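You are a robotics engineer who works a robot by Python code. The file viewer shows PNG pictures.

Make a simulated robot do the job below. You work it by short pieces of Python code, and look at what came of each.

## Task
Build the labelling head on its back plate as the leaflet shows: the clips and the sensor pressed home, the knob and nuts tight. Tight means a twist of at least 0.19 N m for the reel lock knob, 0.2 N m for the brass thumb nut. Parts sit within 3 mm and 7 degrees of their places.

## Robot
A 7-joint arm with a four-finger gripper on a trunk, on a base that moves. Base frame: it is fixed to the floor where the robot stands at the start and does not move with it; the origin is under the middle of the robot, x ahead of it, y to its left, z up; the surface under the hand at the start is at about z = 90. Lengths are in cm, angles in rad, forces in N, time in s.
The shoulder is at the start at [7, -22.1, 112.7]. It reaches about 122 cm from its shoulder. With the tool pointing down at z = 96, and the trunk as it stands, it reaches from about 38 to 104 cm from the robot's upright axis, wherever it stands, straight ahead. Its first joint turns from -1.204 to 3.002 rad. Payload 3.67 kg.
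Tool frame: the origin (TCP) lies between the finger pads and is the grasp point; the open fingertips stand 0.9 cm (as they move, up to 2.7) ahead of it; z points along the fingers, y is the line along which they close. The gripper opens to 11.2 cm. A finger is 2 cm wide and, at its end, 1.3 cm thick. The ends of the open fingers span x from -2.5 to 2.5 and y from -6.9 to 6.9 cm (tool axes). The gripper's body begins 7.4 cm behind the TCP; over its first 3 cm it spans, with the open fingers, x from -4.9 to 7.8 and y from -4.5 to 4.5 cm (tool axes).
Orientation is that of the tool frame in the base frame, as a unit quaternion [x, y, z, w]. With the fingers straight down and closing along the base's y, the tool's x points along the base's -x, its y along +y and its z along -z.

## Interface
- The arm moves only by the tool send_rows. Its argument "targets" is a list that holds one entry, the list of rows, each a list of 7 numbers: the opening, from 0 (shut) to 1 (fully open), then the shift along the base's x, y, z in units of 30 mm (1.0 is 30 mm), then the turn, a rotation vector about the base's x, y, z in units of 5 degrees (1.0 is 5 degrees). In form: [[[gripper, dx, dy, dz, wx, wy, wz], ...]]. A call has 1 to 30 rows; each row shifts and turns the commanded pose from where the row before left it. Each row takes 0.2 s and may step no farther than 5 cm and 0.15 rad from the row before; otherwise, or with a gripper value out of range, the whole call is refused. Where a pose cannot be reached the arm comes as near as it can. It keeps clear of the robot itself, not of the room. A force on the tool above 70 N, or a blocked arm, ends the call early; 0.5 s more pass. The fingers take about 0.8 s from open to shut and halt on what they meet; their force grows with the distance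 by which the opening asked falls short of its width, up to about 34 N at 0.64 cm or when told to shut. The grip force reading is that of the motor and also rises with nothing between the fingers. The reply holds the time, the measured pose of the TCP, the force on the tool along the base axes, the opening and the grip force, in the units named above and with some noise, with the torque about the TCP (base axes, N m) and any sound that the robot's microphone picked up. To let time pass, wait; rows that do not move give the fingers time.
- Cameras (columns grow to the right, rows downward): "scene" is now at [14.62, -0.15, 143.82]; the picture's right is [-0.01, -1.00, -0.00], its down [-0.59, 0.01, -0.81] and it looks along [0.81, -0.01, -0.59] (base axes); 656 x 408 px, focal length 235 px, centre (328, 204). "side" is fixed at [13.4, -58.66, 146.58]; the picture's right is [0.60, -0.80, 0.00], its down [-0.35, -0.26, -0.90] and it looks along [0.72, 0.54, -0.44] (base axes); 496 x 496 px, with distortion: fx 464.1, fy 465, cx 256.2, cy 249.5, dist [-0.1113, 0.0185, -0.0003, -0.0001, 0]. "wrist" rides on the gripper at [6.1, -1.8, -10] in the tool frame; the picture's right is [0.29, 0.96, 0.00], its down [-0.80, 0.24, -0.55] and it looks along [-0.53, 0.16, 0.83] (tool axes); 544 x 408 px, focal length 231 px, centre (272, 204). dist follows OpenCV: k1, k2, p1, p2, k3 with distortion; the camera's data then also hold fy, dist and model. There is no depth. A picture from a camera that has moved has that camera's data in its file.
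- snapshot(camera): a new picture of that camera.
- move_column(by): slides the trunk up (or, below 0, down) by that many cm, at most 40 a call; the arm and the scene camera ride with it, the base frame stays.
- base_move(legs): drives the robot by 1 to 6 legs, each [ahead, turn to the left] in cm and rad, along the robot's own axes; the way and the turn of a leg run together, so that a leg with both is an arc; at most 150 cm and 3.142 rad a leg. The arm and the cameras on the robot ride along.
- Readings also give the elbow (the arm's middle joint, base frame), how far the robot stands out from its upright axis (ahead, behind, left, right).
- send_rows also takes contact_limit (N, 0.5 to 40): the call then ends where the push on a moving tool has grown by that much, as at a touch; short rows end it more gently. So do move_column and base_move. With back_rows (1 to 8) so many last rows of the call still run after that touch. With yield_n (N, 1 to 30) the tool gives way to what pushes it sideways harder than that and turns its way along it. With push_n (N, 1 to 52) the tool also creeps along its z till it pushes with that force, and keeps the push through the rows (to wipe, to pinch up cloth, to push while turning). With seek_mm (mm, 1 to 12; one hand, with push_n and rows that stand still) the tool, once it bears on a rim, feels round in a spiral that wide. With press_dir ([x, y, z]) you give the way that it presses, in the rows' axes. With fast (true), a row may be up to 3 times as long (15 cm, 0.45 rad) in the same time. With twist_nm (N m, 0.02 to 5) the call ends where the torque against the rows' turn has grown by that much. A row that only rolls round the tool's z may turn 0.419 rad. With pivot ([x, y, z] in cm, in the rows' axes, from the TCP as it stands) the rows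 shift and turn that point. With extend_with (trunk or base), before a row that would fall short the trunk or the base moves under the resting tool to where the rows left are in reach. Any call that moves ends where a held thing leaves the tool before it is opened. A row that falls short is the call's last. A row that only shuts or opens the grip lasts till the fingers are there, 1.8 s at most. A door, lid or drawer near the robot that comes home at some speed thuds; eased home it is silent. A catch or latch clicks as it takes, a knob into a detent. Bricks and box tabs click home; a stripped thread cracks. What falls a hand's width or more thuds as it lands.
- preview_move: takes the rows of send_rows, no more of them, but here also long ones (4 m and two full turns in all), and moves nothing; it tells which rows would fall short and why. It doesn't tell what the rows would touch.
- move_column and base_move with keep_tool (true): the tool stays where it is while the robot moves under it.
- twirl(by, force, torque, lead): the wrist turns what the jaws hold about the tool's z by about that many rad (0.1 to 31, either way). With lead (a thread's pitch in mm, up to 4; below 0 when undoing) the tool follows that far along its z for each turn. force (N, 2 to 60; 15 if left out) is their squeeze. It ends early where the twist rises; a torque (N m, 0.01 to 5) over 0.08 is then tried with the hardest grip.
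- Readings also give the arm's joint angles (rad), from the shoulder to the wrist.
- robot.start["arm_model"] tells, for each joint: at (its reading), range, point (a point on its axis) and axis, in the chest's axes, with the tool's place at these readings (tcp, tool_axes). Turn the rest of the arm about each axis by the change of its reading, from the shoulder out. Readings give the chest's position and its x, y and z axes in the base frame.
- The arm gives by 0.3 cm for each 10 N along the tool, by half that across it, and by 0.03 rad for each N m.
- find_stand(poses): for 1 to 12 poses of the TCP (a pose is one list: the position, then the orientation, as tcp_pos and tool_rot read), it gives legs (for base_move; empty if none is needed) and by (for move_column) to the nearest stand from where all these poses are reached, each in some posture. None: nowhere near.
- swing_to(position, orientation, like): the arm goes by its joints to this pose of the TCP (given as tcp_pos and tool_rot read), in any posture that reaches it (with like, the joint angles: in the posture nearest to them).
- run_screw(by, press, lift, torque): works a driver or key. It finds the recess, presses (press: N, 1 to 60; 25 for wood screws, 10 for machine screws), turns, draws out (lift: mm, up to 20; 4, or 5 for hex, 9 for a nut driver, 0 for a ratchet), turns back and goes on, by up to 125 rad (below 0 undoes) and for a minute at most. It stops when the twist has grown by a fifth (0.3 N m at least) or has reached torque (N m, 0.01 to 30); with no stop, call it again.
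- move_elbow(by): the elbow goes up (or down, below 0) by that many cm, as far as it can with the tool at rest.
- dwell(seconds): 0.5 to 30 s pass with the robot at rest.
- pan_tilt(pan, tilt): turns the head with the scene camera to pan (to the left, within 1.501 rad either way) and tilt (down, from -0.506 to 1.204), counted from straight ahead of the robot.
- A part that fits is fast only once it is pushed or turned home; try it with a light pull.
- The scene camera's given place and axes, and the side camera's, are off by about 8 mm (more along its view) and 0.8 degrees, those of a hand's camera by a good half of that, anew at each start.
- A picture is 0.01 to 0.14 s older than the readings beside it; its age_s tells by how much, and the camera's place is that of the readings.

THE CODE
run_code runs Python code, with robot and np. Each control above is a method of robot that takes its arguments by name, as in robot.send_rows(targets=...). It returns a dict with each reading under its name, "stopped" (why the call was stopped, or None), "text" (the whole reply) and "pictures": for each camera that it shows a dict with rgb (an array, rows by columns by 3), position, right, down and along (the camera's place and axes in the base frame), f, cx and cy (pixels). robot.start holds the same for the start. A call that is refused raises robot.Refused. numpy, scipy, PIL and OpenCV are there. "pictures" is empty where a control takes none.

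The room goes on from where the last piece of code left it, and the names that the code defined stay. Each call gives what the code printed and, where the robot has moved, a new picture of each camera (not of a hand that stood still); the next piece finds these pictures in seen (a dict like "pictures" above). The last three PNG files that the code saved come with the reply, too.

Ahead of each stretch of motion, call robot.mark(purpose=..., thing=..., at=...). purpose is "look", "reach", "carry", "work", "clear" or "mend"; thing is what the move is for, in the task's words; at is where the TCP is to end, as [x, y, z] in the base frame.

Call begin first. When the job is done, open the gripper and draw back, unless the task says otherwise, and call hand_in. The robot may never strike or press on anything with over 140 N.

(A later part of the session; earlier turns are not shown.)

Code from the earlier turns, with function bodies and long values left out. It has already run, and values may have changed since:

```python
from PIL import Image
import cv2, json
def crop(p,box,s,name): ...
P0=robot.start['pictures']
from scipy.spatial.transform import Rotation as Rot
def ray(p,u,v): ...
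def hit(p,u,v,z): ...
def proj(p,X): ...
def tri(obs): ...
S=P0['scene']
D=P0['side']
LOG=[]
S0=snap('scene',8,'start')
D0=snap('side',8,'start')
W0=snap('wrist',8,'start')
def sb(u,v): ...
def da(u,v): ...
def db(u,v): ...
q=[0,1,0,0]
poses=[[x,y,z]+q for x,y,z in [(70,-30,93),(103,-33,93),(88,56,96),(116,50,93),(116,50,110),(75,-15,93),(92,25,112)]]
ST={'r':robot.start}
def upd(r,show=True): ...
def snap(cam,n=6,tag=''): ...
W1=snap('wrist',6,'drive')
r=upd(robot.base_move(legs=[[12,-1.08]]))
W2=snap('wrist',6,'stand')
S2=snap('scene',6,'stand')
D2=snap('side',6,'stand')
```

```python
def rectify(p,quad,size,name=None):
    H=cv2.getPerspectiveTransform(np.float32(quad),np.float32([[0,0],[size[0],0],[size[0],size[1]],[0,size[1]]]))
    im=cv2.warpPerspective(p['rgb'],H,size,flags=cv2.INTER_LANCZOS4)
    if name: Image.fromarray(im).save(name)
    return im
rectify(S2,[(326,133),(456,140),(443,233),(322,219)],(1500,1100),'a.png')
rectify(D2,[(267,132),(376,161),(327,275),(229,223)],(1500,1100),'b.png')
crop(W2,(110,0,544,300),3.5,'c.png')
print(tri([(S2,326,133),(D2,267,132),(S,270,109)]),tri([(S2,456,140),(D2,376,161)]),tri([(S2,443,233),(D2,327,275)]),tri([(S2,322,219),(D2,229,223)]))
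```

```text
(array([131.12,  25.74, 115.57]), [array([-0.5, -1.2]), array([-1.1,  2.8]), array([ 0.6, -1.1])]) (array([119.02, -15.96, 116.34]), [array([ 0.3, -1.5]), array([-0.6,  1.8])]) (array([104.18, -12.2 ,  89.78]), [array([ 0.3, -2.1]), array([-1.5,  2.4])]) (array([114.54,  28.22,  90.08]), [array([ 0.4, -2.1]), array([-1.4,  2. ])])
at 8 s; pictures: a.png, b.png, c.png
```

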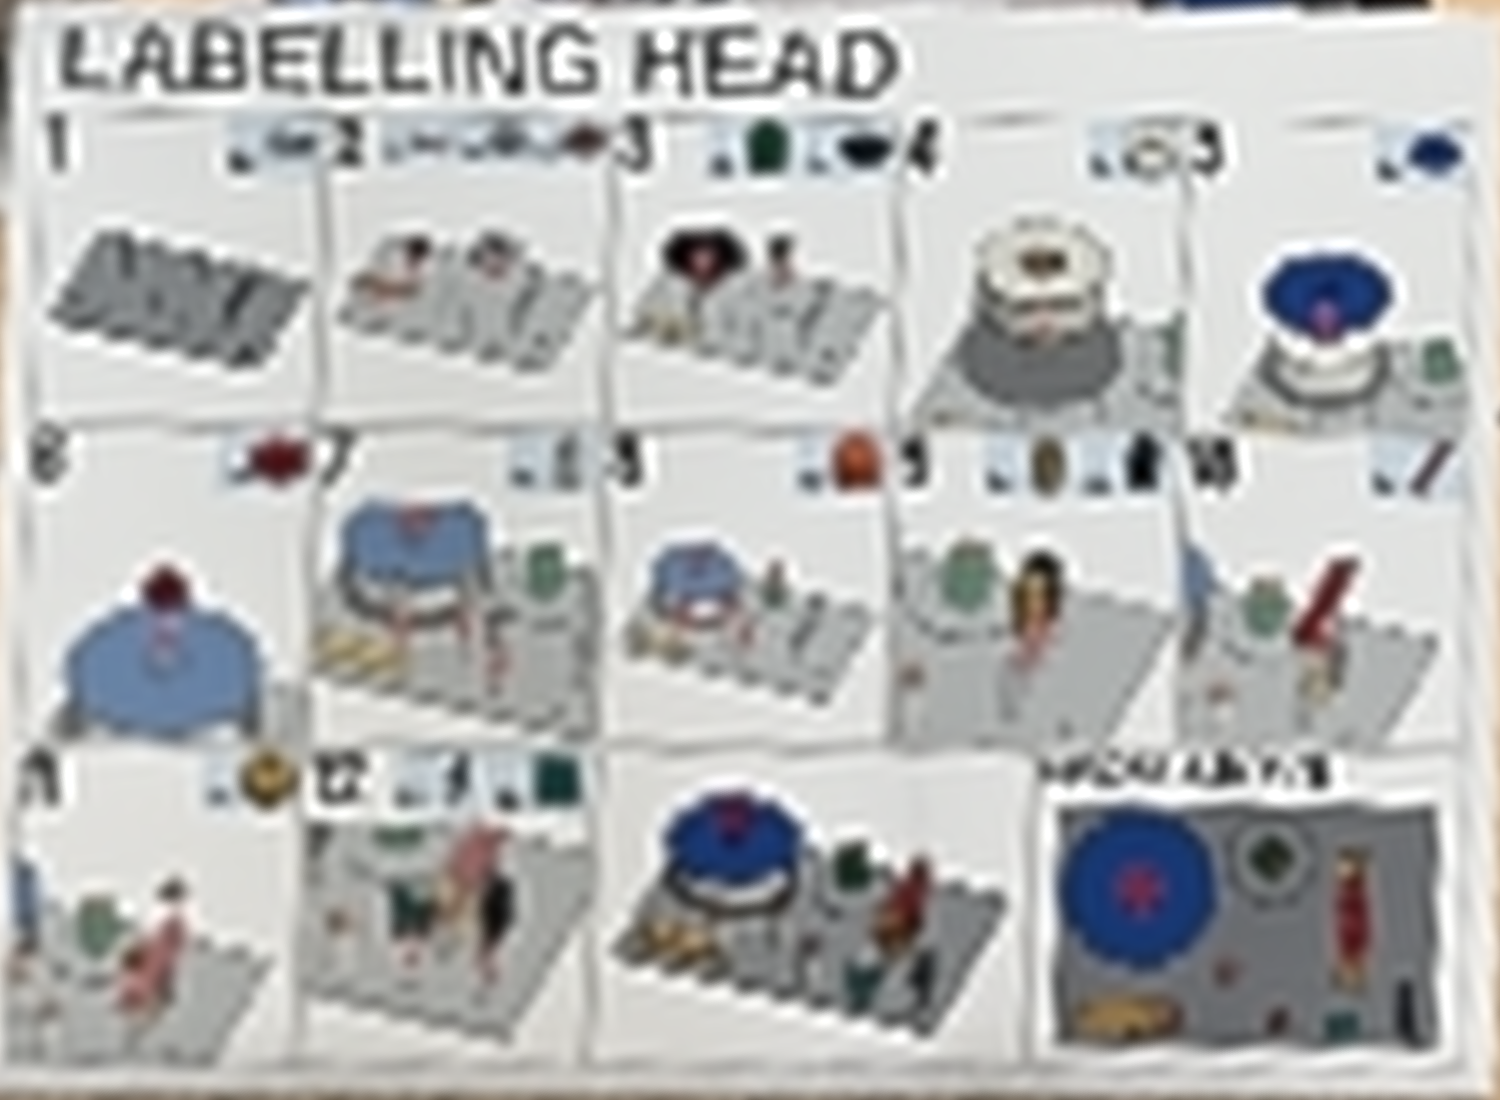

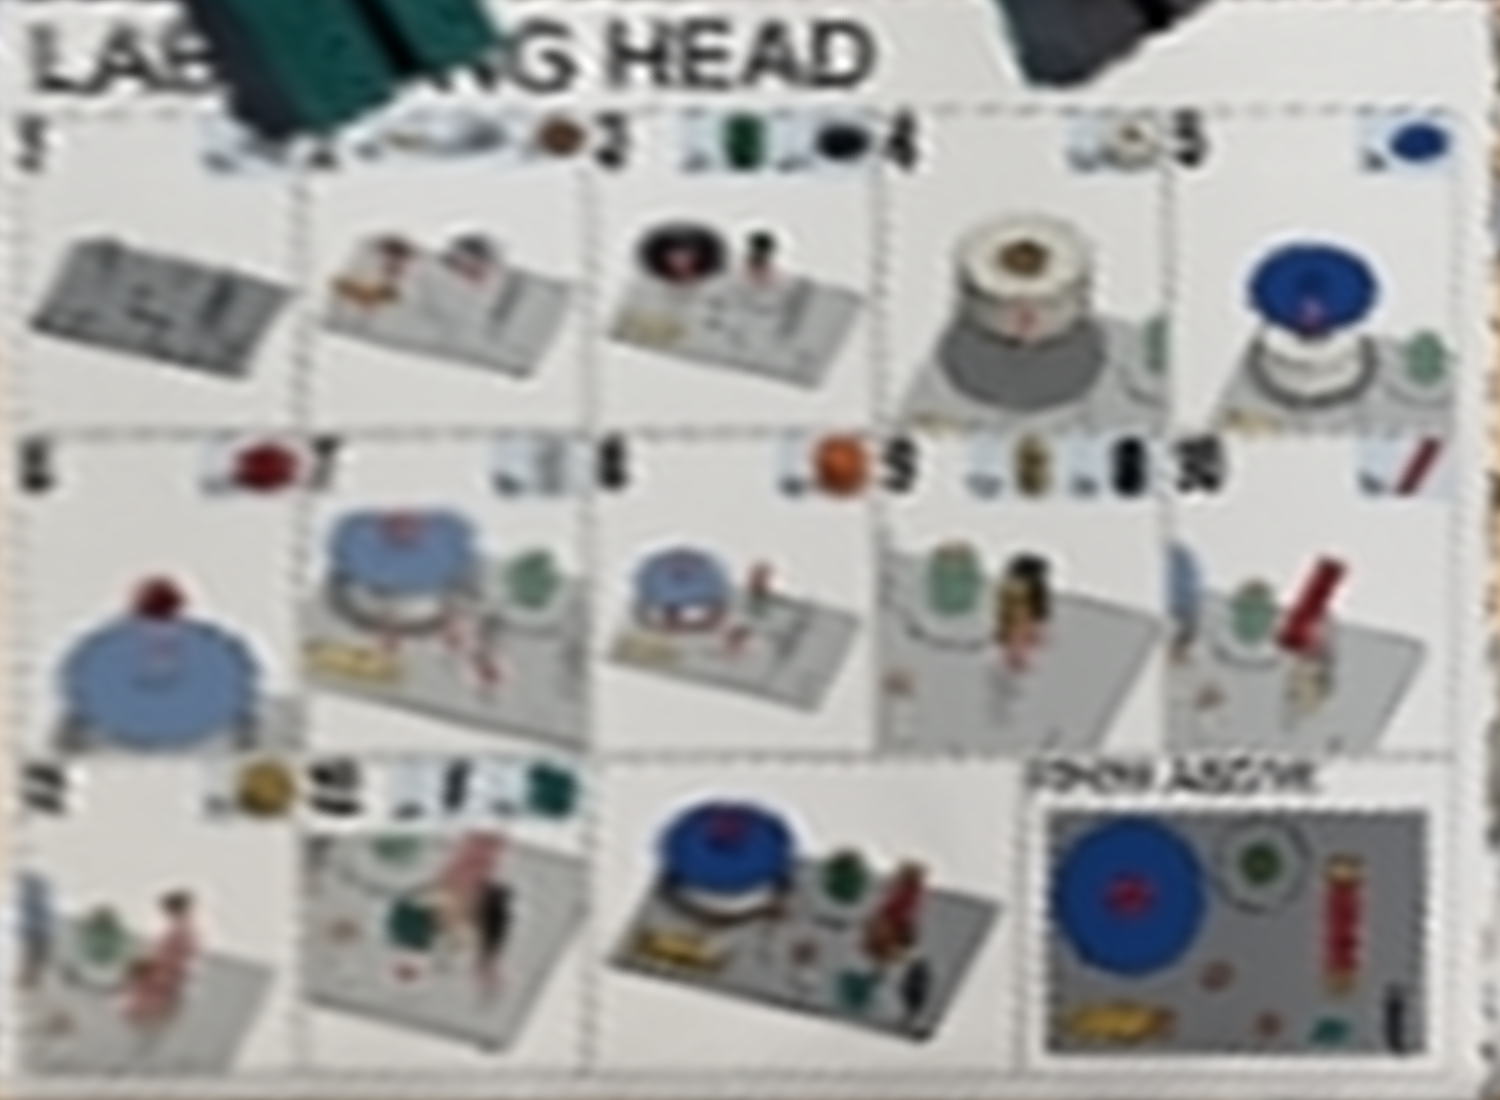

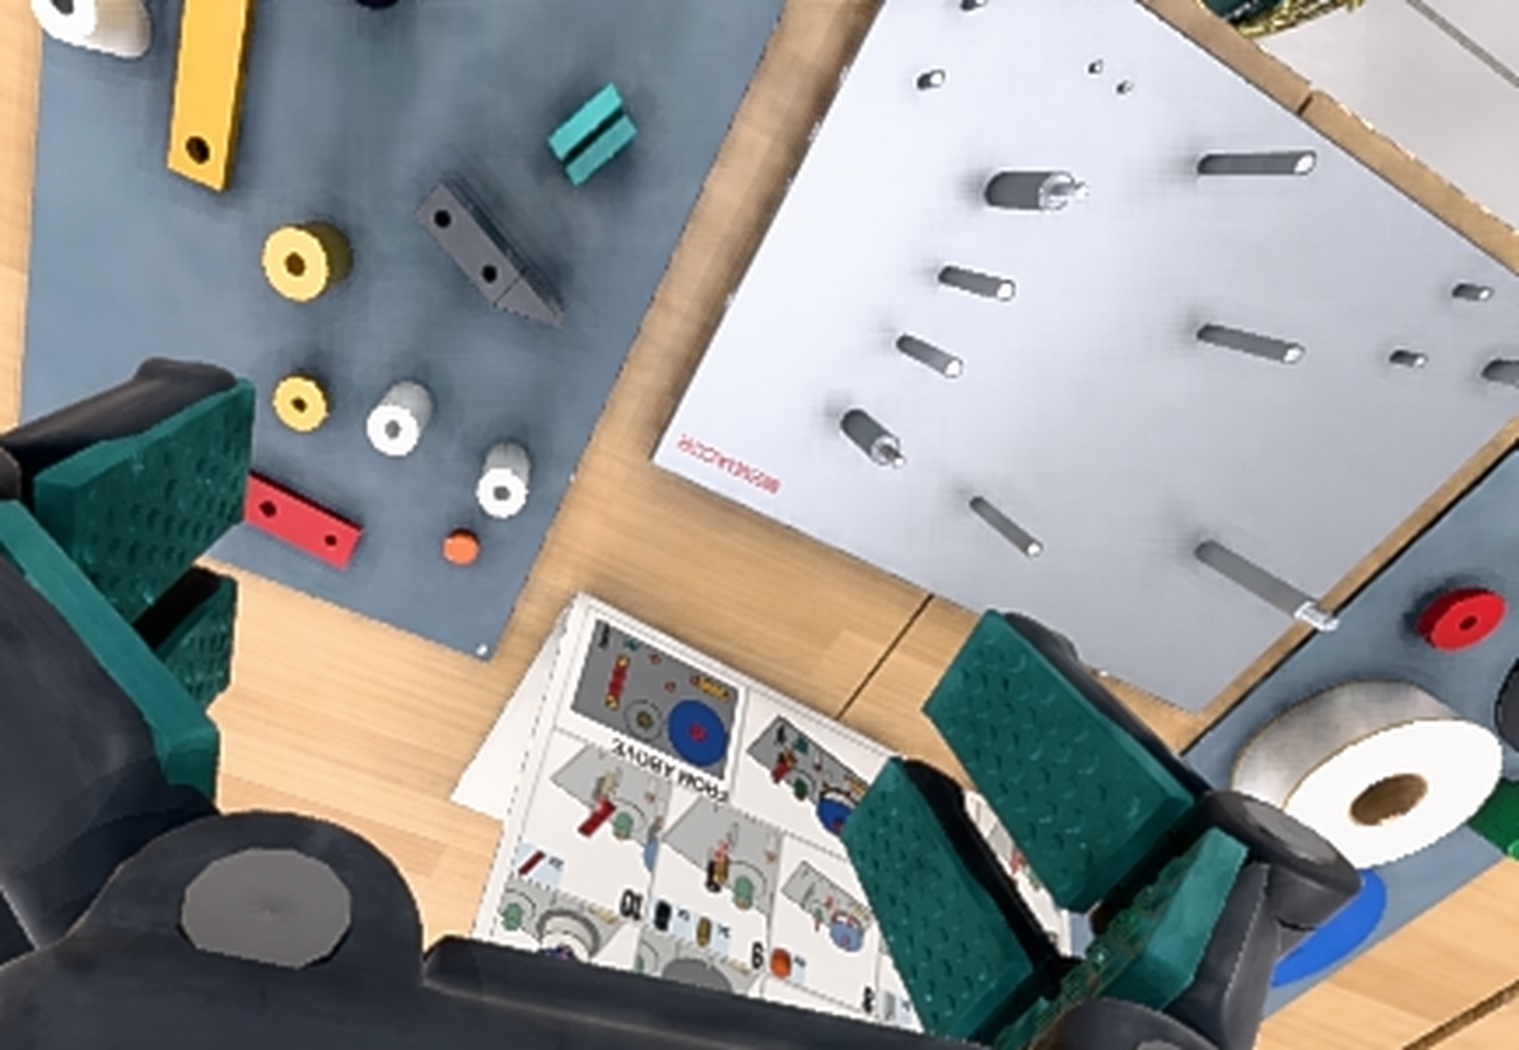

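```python
from PIL import ImageDraw
def zoom(p,box,s,name=None,marks=None,lines=None,grid=10,gamma=1.0):
    a=p['rgb']
    if gamma!=1.0: a=(255*(a/255.)**gamma).astype(np.uint8)
    im=Image.fromarray(a).crop(box); im=im.resize((int(im.width*s),int(im.height*s)),Image.BICUBIC)
    d=ImageDraw.Draw(im)
    if grid:
        for u in range(int(np.ceil(box[0]/grid))*grid,box[2],grid):
            d.line([((u-box[0])*s,0),((u-box[0])*s,6)],fill=(255,0,255)); d.text(((u-box[0])*s+2,6),str(u),fill=(255,0,255))
        for v in range(int(np.ceil(box[1]/grid))*grid,box[3],grid):
            d.line([(0,(v-box[1])*s),(6,(v-box[1])*s)],fill=(255,0,255)); d.text((8,(v-box[1])*s-4),str(v),fill=(255,0,255))
    for m in (marks or []):
        x,y=(m[0]-box[0])*s,(m[1]-box[1])*s
        d.line([(x-4,y),(x+4,y)],fill=(255,0,0)); d.line([(x,y-4),(x,y+4)],fill=(255,0,0))
        if len(m)>2: d.text((x+6,y+3),str(m[2]),fill=(255,0,0))
    for L in (lines or []):
        L=np.array(L); d.line([((u-box[0])*s,(v-box[1])*s) for u,v in L],fill=(0,255,0))
    if name: im.save(name)
    return im
zoom(S2,(165,190,325,325),9,'a.png');zoom(S2,(300,230,500,345),8,'b.png');zoom(S2,(440,210,656,355),7,'c.png')
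```

```text
at 8 s; pictures: a.png, b.png, c.png
```

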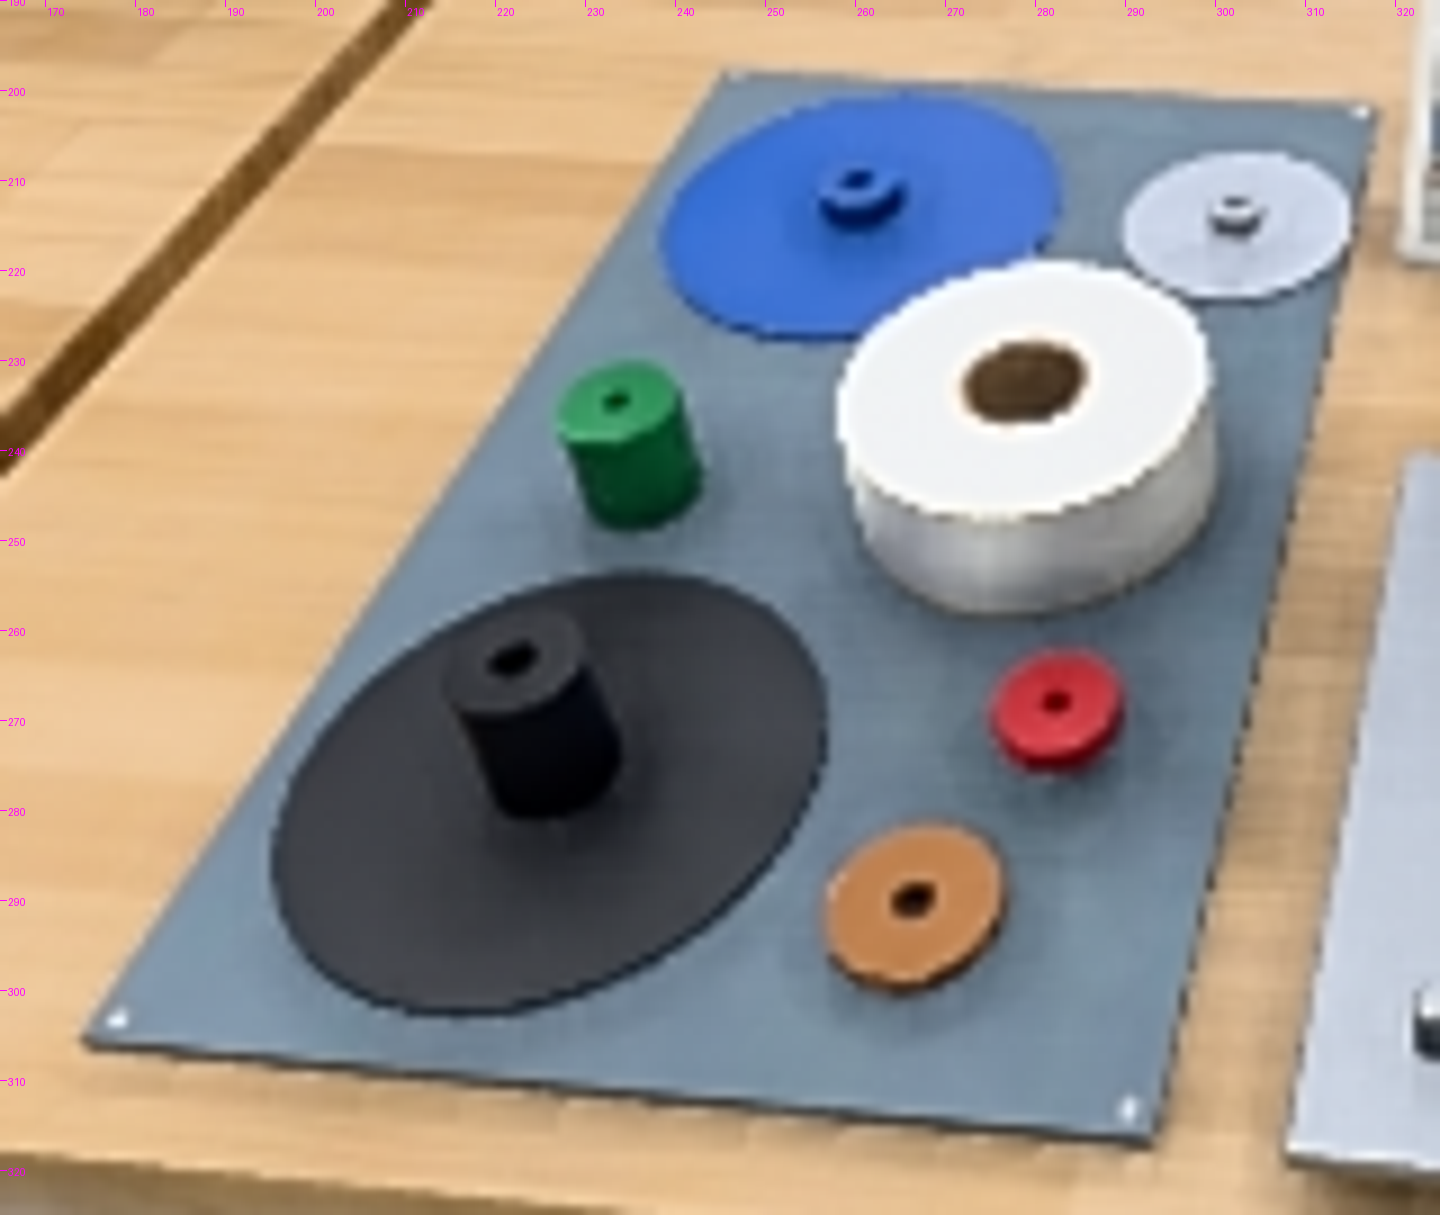

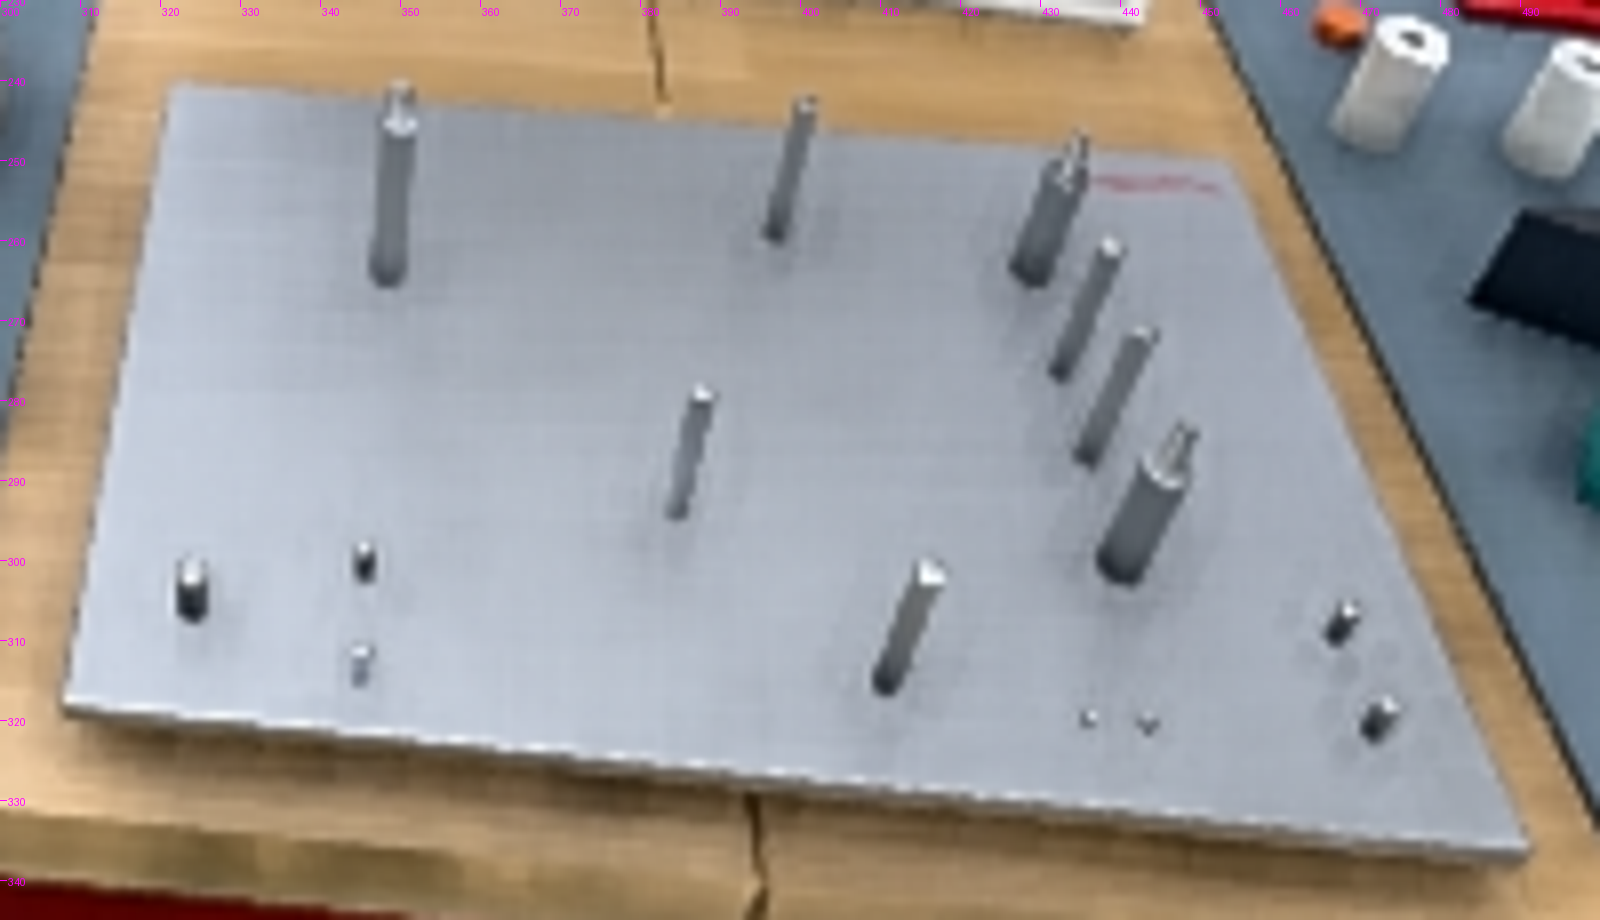

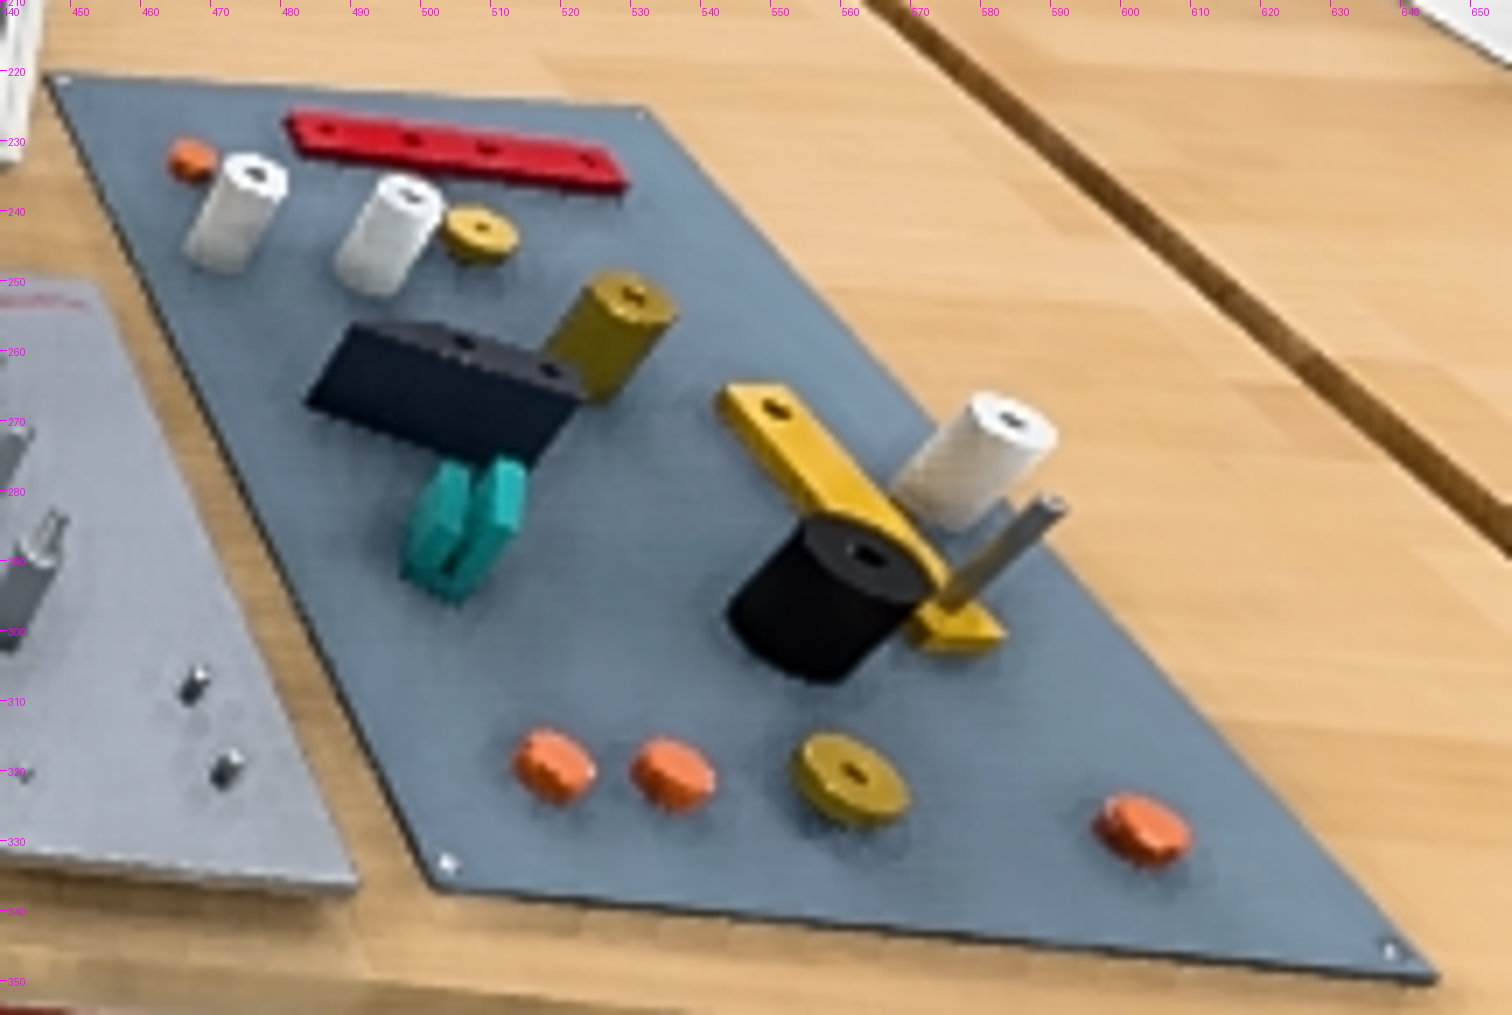

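```python
zoom(W2,(290,0,544,215),6,'a.png');zoom(W2,(110,0,310,200),7,'b.png');zoom(D2,(110,205,310,335),8,'c.png')
```

```text
at 8 s; pictures: a.png, b.png, c.png
```

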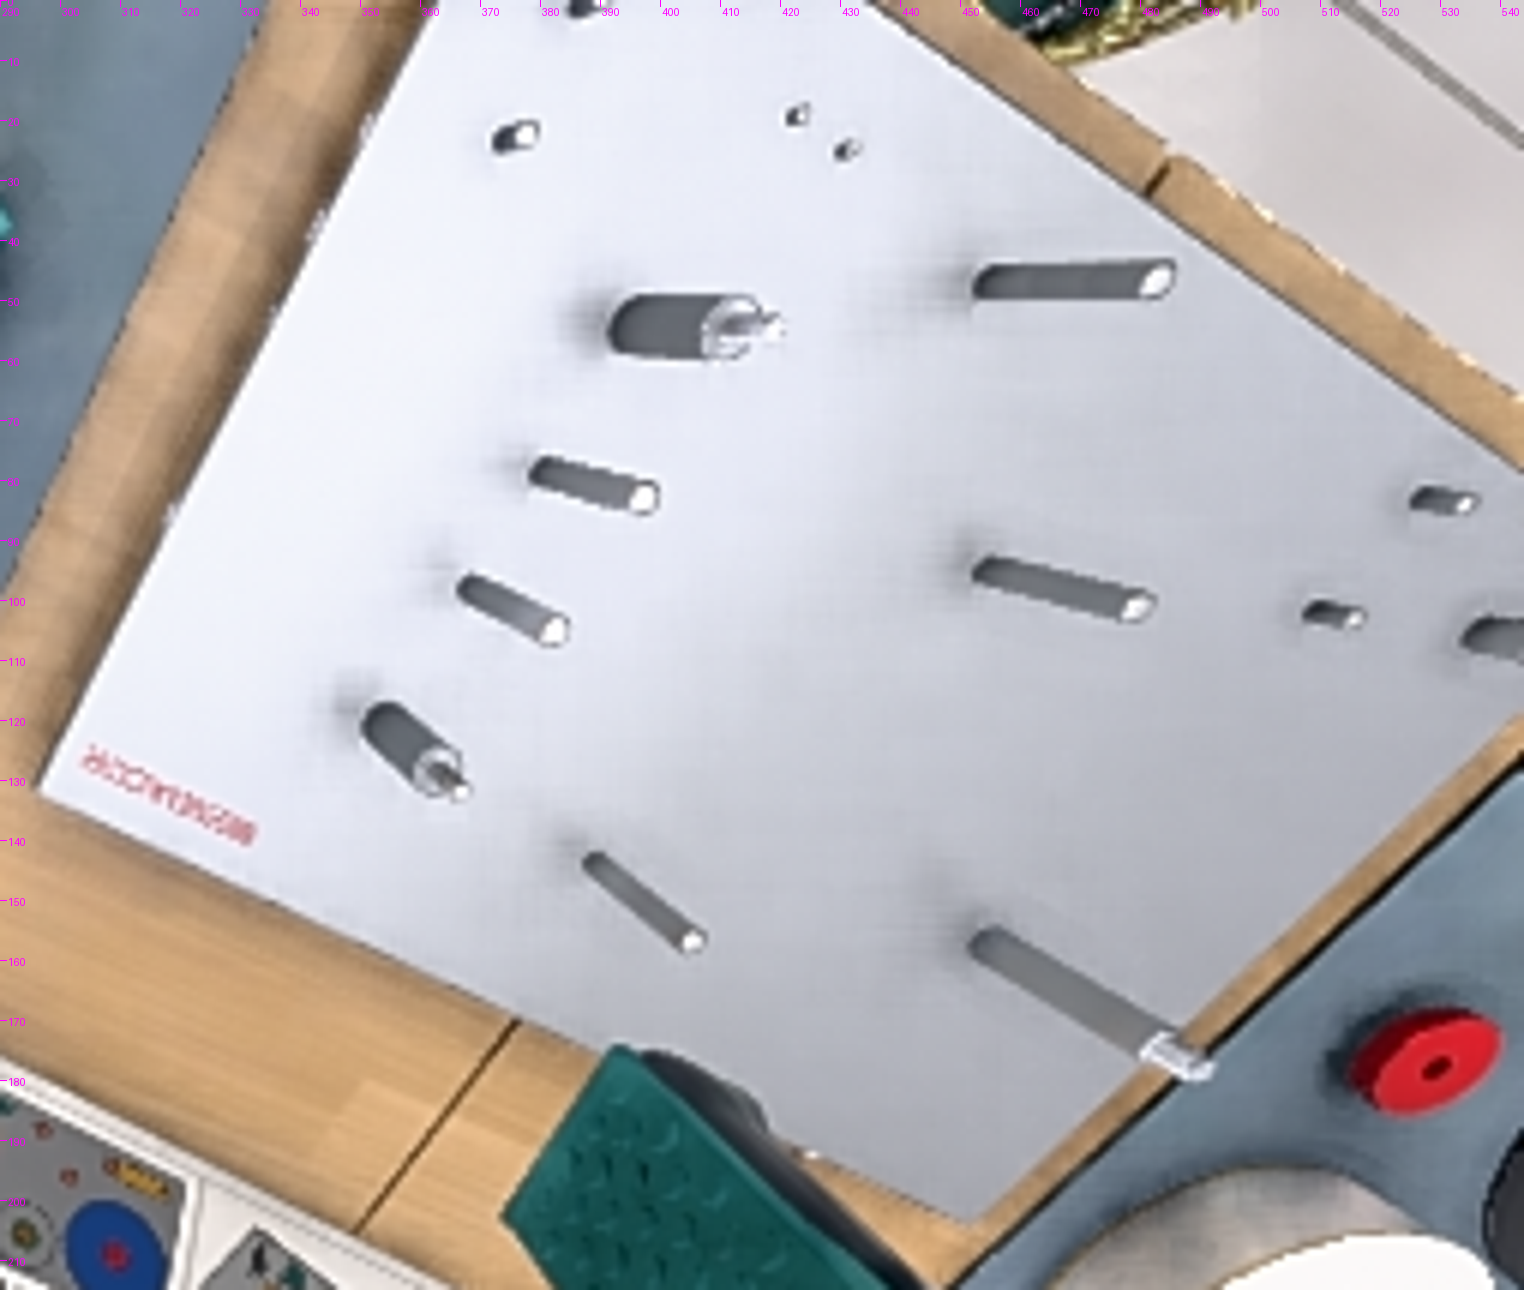

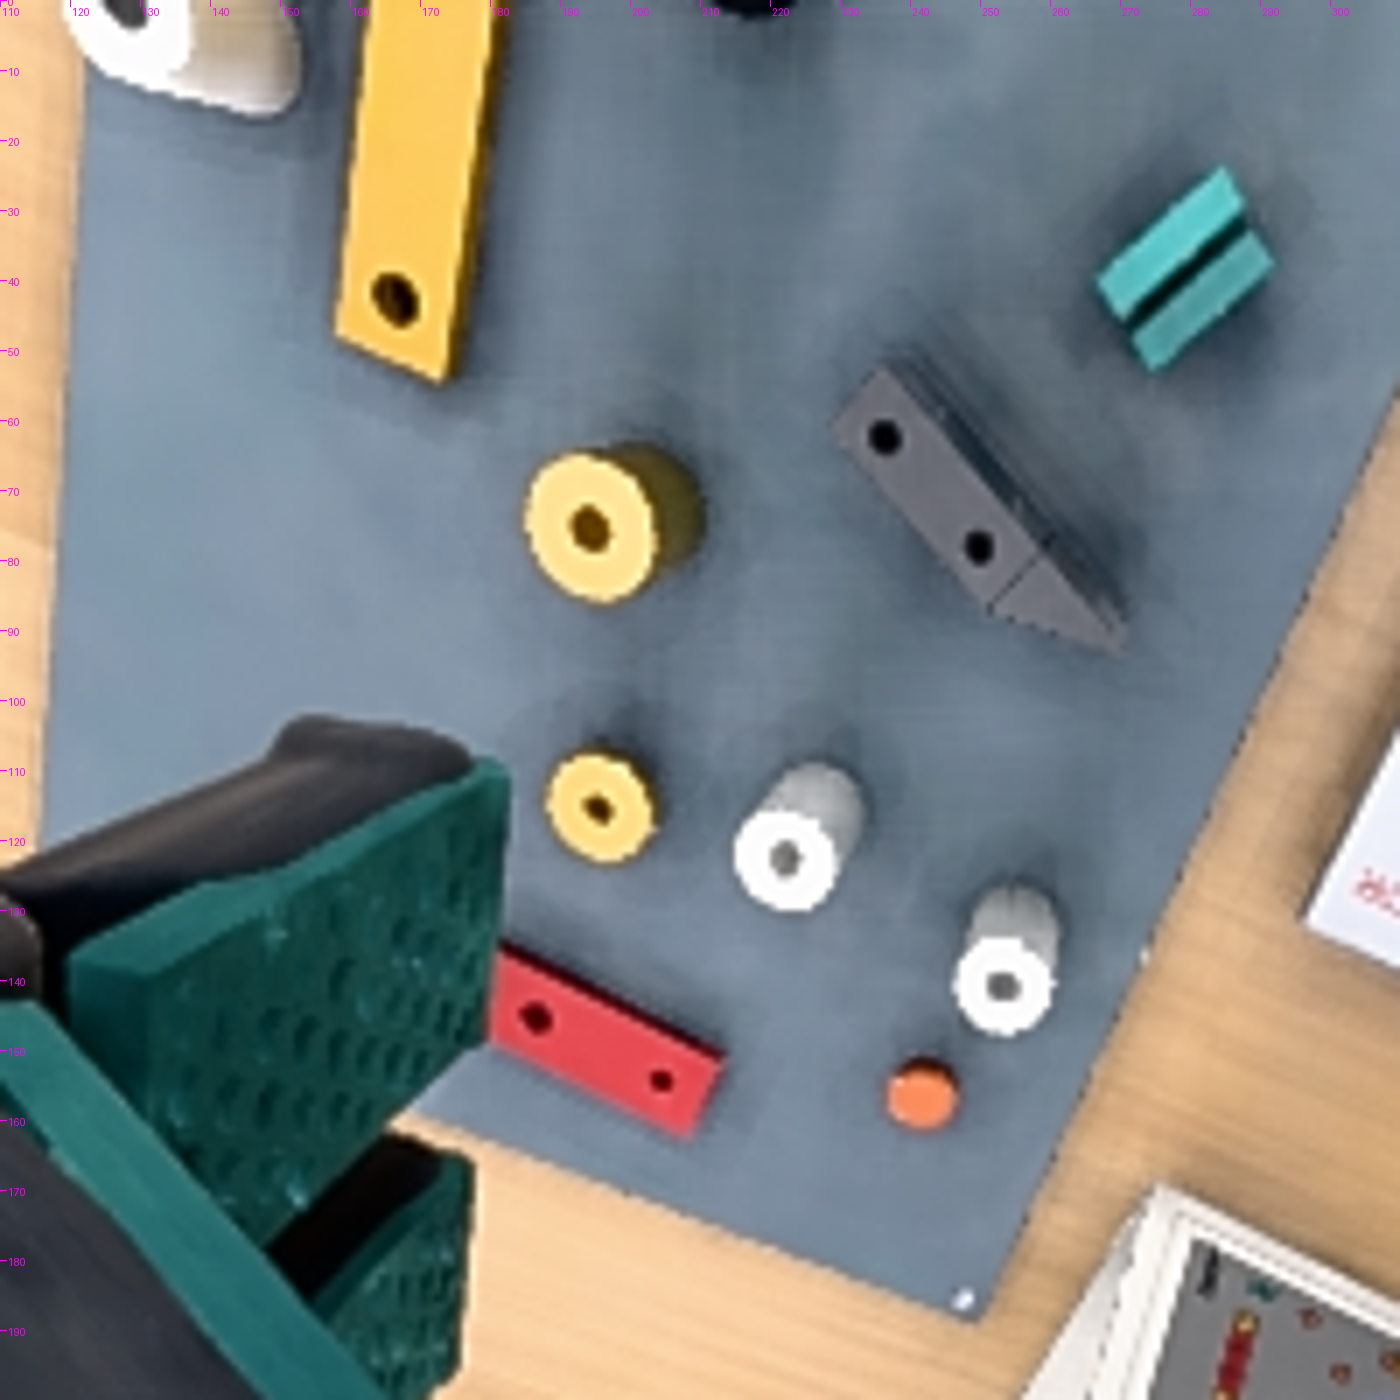

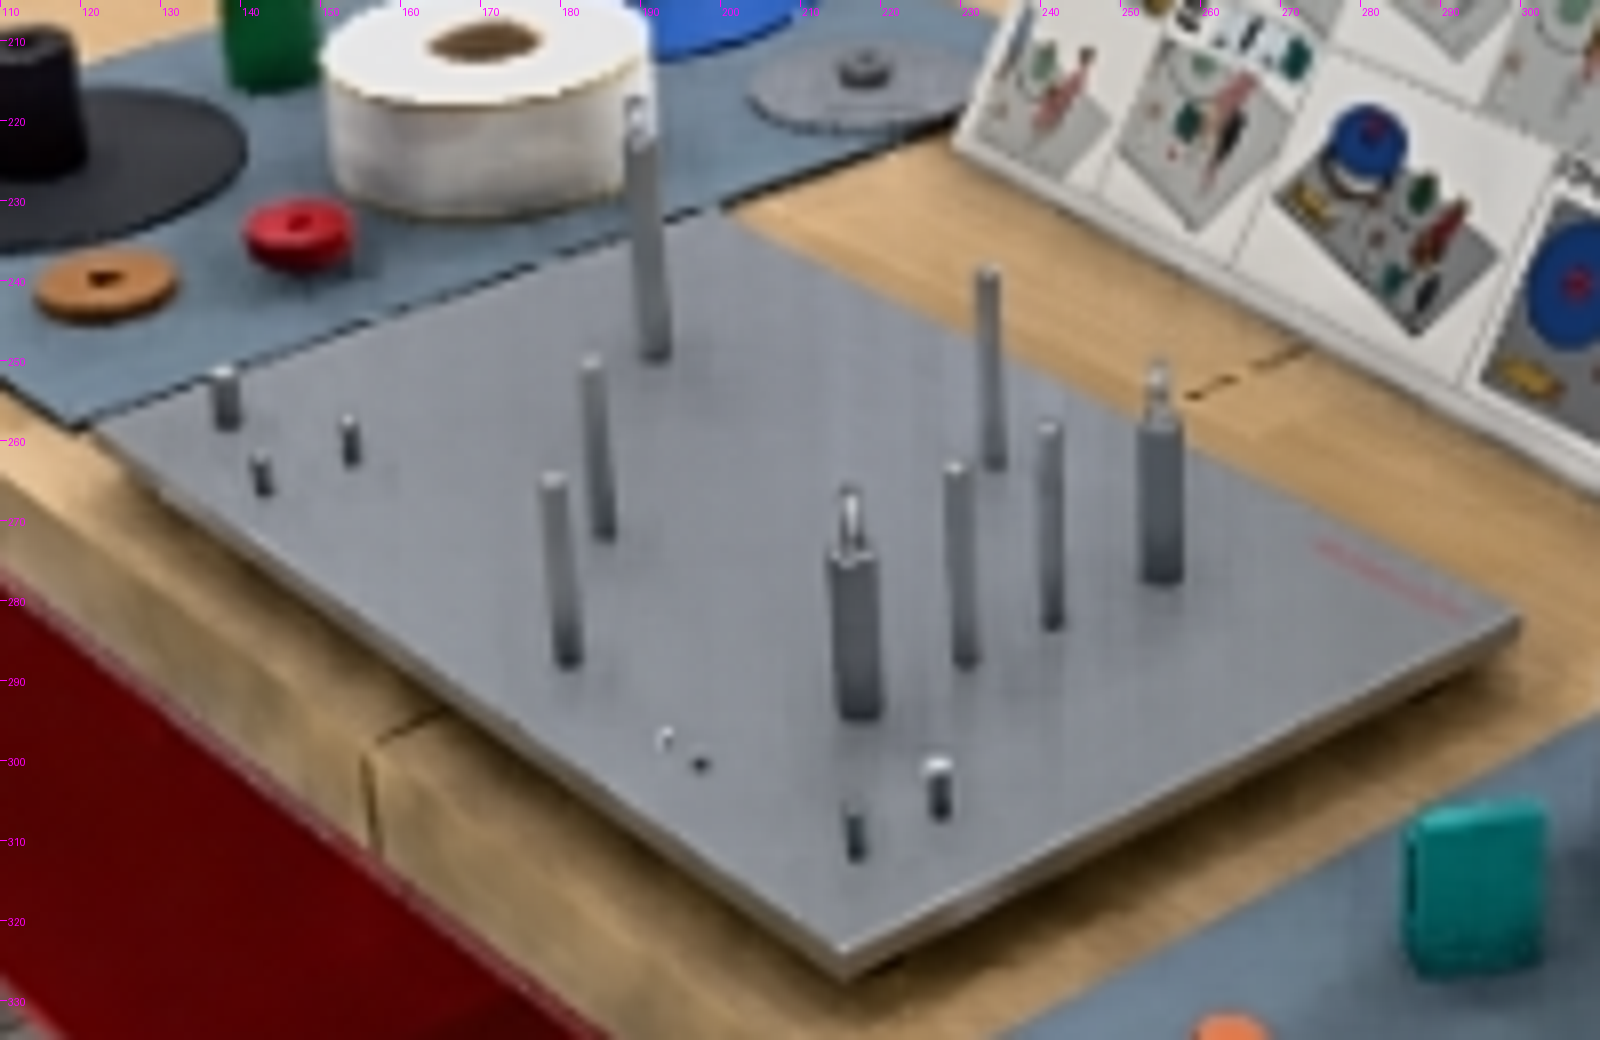

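```python
from scipy.optimize import least_squares
from scipy.sparse import lil_matrix
OBS=[]
def add(p,box0,s,d,sig=0.4):
    for n,(x,y) in d.items():
        global OBS
        OBS=[o for o in OBS if not(o[0]==n and o[1]==p['id'])]
        OBS.append((n,p['id'],box0[0]+x/s,box0[1]+y/s,sig))
add(S2,(165,190),9,dict(blue=(857,180),grey=(1236,203),roll=(1025,381),green=(616,401),hub=(512,659),knob=(1056,701),washer=(913,899),mLFL=(117,1019),mLFR=(1130,1108),mLBR=(1361,111),mLBL=(737,77)))
add(S2,(300,230),8,dict(pBL=(174,85),pBR=(1231,163),pFL=(63,706),pFR=(1529,848),reel=(400,88),rew=(806,104),postB=(1080,138),shK=(1111,246),shB=(1145,334),postF=(1187,430),idl1=(703,394),idl2=(931,573),piv=(192,569),stopB=(365,546),stopF=(361,651),peelB=(1349,610),peelF=(1387,707),sen1=(1090,716),sen2=(1149,720)),0.5)
add(S2,(440,210),7,dict(mRBL=(63,80),mRBR=(640,115),mRFL=(447,863),mRFR=(1390,951),br1=(326,129),br2=(412,139),br3=(487,149),br4=(589,161),w3=(256,174),w2=(411,196),nutB=(482,228),brass=(633,297),peelH1=(549,371),peelH2=(463,342),dhole=(777,409),w1=(1012,420),dpin=(1052,505),black=(869,555),nutF=(853,774)))
add(W2,(290,0),6,dict(pBR=(36,792),pBL=(970,1225),peelB=(526,133),sen2=(802,112),sen1=(852,148),idl2=(1157,278),postF=(772,324),shB=(644,497),shK=(554,630),postB=(460,790),rew=(693,941),reel=(1200,1070),idl1=(1137,606),stopF=(1466,502),stopB=(1354,617),knob=(1437,1067)))
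add(W2,(110,0),7,dict(dhole=(395,299),brass=(591,528),nutB=(599,808),w2=(786,858),w3=(1003,986),br2=(536,1018),br1=(661,1080),mRBL=(964,1299),peelH1=(884,437),peelH2=(979,547),c4=(922,1100),senA=(1225,165),senB=(1275,263),senC=(1153,374),senD=(1096,283)),0.3)
add(W2,(110,0),3.5,dict(roll=(1389,799)))
add(D2,(110,205),8,dict(pFL=(92,430),pFR=(843,950),pBR=(1522,617),pBL=(720,210),piv=(225,372),stopF=(260,457),stopB=(349,420),idl1=(592,361),idl2=(553,479),rew=(988,272),shK=(1049,428),shB=(956,467),postB=(1158,366),postF=(850,491),peelB=(938,766),peelF=(853,806),reel=(635,99),knob=(298,221),washer=(105,278),roll=(485,41),grey=(864,61),sen1=(666,734)),0.5)
add(D2,(65,180),6,dict(hub=(288,182),green=(470,130),blue=(745,118)),0.5)
add(D2,(225,260),6,dict(w3=(660,85),w2=(778,152),brass=(832,270),nutB=(916,264),br1=(946,178),br2=(1025,218),br3=(1097,256),br4=(1192,305),peelH1=(626,255),peelH2=(589,215),black=(631,425),dpin=(804,430),dhole=(937,465),w1=(1010,467),nutF=(431,557),c1=(233,445),c2=(316,494),c3=(645,717),c4=(754,127),mRFL=(68,459),mRFR=(737,902),mRBR=(1398,336),mRBL=(776,69)))
add(W0,(220,130),7,dict(mRFR=(548,104),c3=(658,279),nutF=(890,420),c2=(1006,472),dpin=(568,583),black=(727,584),w1=(365,622),dhole=(431,662),brass=(557,833),nutB=(475,895),w2=(622,977),w3=(744,1040),peelH1=(756,808),peelH2=(798,853),br4=(227,907),br3=(318,947),br2=(384,979),br1=(459,1013)),0.35)
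add(W1,(0,0),2.5,dict(grey=(213,23),roll=(458,81),washer=(754,40),hub=(707,278),green=(541,323),mLFL=(818,367)),0.5)
add(S0,(135,150),5,dict(hub=(220,203),green=(292,137),roll=(450,135),blue=(428,83),grey=(580,98),knob=(433,240),washer=(358,297),dhole=(1392,281),black=(1347,314),w3=(1162,166),w2=(1237,177),w1=(1474,271),nutF=(1307,407),brass=(1319,218),mRFL=(1098,438),mRFR=(1538,489),mLFL=(64,318),mLFR=(417,361)),0.5)
CAL={'wrist':np.zeros(6),'scene':np.zeros(6),'side':np.zeros(6)}
DP={}
PT={}
def cc(p,c=None,dp=None):
    c=CAL[p['cam']] if c is None else c
    dp=DP.get(p.get('id'),np.zeros(6)) if dp is None else dp
    R=np.c_[p['right'],p['down'],p['along']]; U,_,Vt=np.linalg.svd(R); R=U@Vt
    q=dict(p); q['position']=p['position']+R@c[:3]+dp[:3]
    R=Rot.from_rotvec(dp[3:]).as_matrix()@R@Rot.from_rotvec(c[3:]).as_matrix()
    q['right'],q['down'],q['along']=R.T
    return q
VERT=[]
def BA(verbose=True,extra=None):
    names=sorted({o[0] for o in OBS}); names=[n for n in names if sum(o[0]==n for o in OBS)>=2]
    ob=[o for o in OBS if o[0] in names]; ids=sorted({o[1] for o in ob})
    for n in names:
        if n not in PT: PT[n]=tri([(cc(LOG[o[1]]),o[2],o[3]) for o in ob if o[0]==n])[0]
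    cams=['wrist','scene','side']
    x0=np.concatenate([CAL[c] for c in cams]+[DP.get(i,np.zeros(6)) for i in ids]+[PT[n] for n in names])
    o1=18;o2=18+6*len(ids)
    by={i:[o for o in ob if o[1]==i] for i in ids}
    idx={i:np.array([names.index(o[0]) for o in by[i]]) for i in ids}
    uv={i:np.array([o[2:4] for o in by[i]]) for i in ids}; sg={i:np.array([o[4] for o in by[i]])[:,None] for i in ids}
    def f(x,parts=False):
        X=x[o2:].reshape(-1,3);res=[];pr=[]
        for k,i in enumerate(ids):
            p=LOG[i];ci=cams.index(p['cam']);dp=x[o1+6*k:o1+6*k+6]
            e=(proj(cc(p,x[6*ci:6*ci+6],dp),X[idx[i]])-uv[i])
            res.append(e if parts else (e/sg[i]).ravel())
            s=p.get('sp',(0.03,0.001)) if p['cam']!='side' else (0.001,0.00001)
            pr.append(dp/np.array([s[0]]*3+[s[1]]*3))
        if parts: return res
        pr+= [x[0:6]/np.array([.3,.3,.4,.007,.007,.007]),x[6:12]/np.array([.6,.6,1,.012,.012,.012]),x[12:18]/np.array([.6,.6,1,.012,.012,.012])]
        if extra: pr.append(extra(dict(zip(names,X))))
        return np.concatenate(res+pr)
    s=least_squares(f,x0,loss='soft_l1',f_scale=2.0,x_scale='jac')
    x=s.x
    for k,c in enumerate(cams): CAL[c]=x[6*k:6*k+6]
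    for k,i in enumerate(ids): DP[i]=x[o1+6*k:o1+6*k+6]
    for k,n in enumerate(names): PT[n]=x[o2+3*k:o2+3*k+3]
    cov=np.linalg.pinv(s.jac.T@s.jac); sd=np.sqrt(np.diag(cov))
    global SD; SD={n:sd[o2+3*k:o2+3*k+3] for k,n in enumerate(names)}
    if verbose:
        for k,c in enumerate(cams): print(c,CAL[c][:3],np.degrees(CAL[c][3:]),'sd',sd[6*k:6*k+3],np.degrees(sd[6*k+3:6*k+6]))
        for i,e in zip(ids,f(x,True)):
            print(i,LOG[i]['cam'],LOG[i]['tag'],'n',len(e),'rms %.2f'%np.sqrt((e**2).mean()),'dp',DP[i][:3],np.degrees(DP[i][3:]),[(o[0],np.round(ee,1).tolist()) for o,ee in zip(by[i],e) if np.abs(ee).max()>2.5*o[4]])
def flat(X):
    r=[]
    for g in (['mRFL','mRFR','mRBL','mRBR','mLFL','mLFR','mLBL','mLBR'],['pFL','pFR','pBL','pBR'],['br1','br2','br3','br4'],['w1','w2','w3'],['idl1','idl2'],['shB','shK'],['postF','postB'],['nutF','nutB'],['peelH1','peelH2'],['c1','c2','c3','c4'],['peelF','peelB'],['stopF','stopB'],['sen1','sen2']):
        z=np.array([X[n][2] for n in g if n in X]); r+=list((z-z.mean())/0.03)
    return np.array(r)
for p in (S0,W0,W1): p['sp']=(0.1,0.002)
BA(extra=flat)
for n in PT: print(n,PT[n],SD[n])
```

```text
wrist [-0.23  0.05 -0.16] [-0.07 -0.01 -0.47] sd [0.2  0.22 0.31] [0.15 0.14 0.13]
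scene [ 0.28 -0.83  0.71] [-0.27  0.41  0.45] sd [0.2  0.31 0.24] [0.14 0.13 0.11]
side [0.1  0.92 1.16] [ 0.07 -0.21  0.57] sd [0.26 0.33 0.28] [0.1  0.14 0.11]
0 scene start n 18 rms 0.23 dp [0.   0.   0.03] [ 0.02 -0.02  0.02] []
2 wrist start n 18 rms 0.12 dp [0.03 0.01 0.05] [ 0.02 -0.03  0.  ] []
3 wrist drive n 6 rms 0.08 dp [ 0.02  0.03 -0.03] [ 0.03 -0.01 -0.02] []
4 wrist stand n 28 rms 0.09 dp [-0.01 -0.   -0.  ] [-0.01  0.01  0.01] []
5 scene stand n 47 rms 0.12 dp [ 0. -0. -0.] [-0.    0.01 -0.01] []
6 side stand n 47 rms 0.16 dp [ 0. -0. -0.] [ 0.  0. -0.] []
black [ 77.16 -27.34  94.95] [0.2  0.2  0.35]
blue [119.43  49.77  91.66] [0.44 0.32 0.43]
br1 [103.04 -27.    90.95] [0.24 0.23 0.36]
br2 [102.   -30.58  90.95] [0.24 0.23 0.36]
br3 [101.04 -33.7   90.94] [0.26 0.23 0.36]
br4 [ 99.83 -37.73  90.95] [0.26 0.24 0.36]
brass [ 88.7  -28.55  94.9 ] [0.21 0.21 0.35]
c2 [ 72.66 -18.88  91.31] [0.21 0.21 0.37]
c3 [ 69.65 -32.21  91.3 ] [0.21 0.2  0.37]
c4 [101.74 -19.54  91.3 ] [0.24 0.22 0.37]
dhole [ 85.67 -34.07  91.16] [0.22 0.21 0.35]
dpin [ 77.28 -32.8   96.94] [0.2  0.2  0.35]
green [104.09  55.2   94.42] [0.27 0.24 0.39]
grey [116.95  34.51  91.22] [0.29 0.24 0.38]
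hub [92.11 55.11 95.43] [0.23 0.22 0.38]
idl1 [81.85 14.23 97.61] [0.18 0.19 0.35]
idl2 [75.89  9.81 97.61] [0.17 0.18 0.35]
knob [92.15 39.92 91.79] [0.22 0.23 0.37]
mLFL [85.11 65.3  89.91] [0.23 0.23 0.35]
mLFR [79.99 37.38 89.91] [0.21 0.2  0.35]
mRBL [108.75 -17.2   89.92] [0.26 0.23 0.35]
mRBR [103.7  -44.11  89.92] [0.29 0.26 0.35]
mRFL [ 71.01 -10.1   89.91] [0.18 0.19 0.35]
mRFR [ 66.04 -37.01  89.91] [0.2  0.2  0.35]
nutB [ 95.59 -28.94  91.69] [0.23 0.22 0.35]
nutF [ 71.77 -23.65  91.69] [0.19 0.19 0.35]
pBL [101.78  28.47  91.66] [0.23 0.24 0.36]
pBR [ 94.21 -10.4   91.65] [0.22 0.21 0.36]
pFL [77.43 33.19 91.65] [0.2  0.21 0.36]
pFR [70.02 -5.63 91.66] [0.18 0.19 0.35]
peelB [76.09 -3.7  93.23] [0.18 0.18 0.35]
peelF [73.31 -3.12 93.23] [0.18 0.2  0.35]
peelH1 [ 85.53 -22.53  94.91] [0.2  0.2  0.35]
peelH2 [ 87.1 -20.2  94.9] [0.2  0.2  0.35]
piv [80.08 29.33 93.67] [0.22 0.21 0.38]
postB [89.8  -0.66 98.58] [0.19 0.2  0.35]
postF [78.76  1.43 98.59] [0.17 0.19 0.35]
reel [ 91.76  21.68 100.87] [0.2  0.22 0.35]
rew [92.23  7.68 98.38] [0.2  0.21 0.36]
roll [103.16  41.31  94.96] [0.23 0.21 0.36]
sen1 [74.35  4.58 92.12] [0.17 0.18 0.35]
sen2 [74.02  3.   92.12] [0.17 0.18 0.35]
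shB [82.47  0.72 98.02] [0.18 0.19 0.35]
shK [85.7   0.09 98.02] [0.19 0.19 0.35]
stopB [80.62 24.13 93.17] [0.18 0.2  0.36]
stopF [77.48 24.73 93.16] [0.18 0.19 0.36]
w1 [ 81.88 -37.61  94.91] [0.22 0.21 0.35]
w2 [ 94.78 -23.6   94.91] [0.22 0.21 0.35]
w3 [ 96.67 -17.86  94.91] [0.22 0.21 0.35]
washer [86.21 43.65 90.85] [0.21 0.2  0.37]
at 8 s; pictures: none, as the robot has not moved
```

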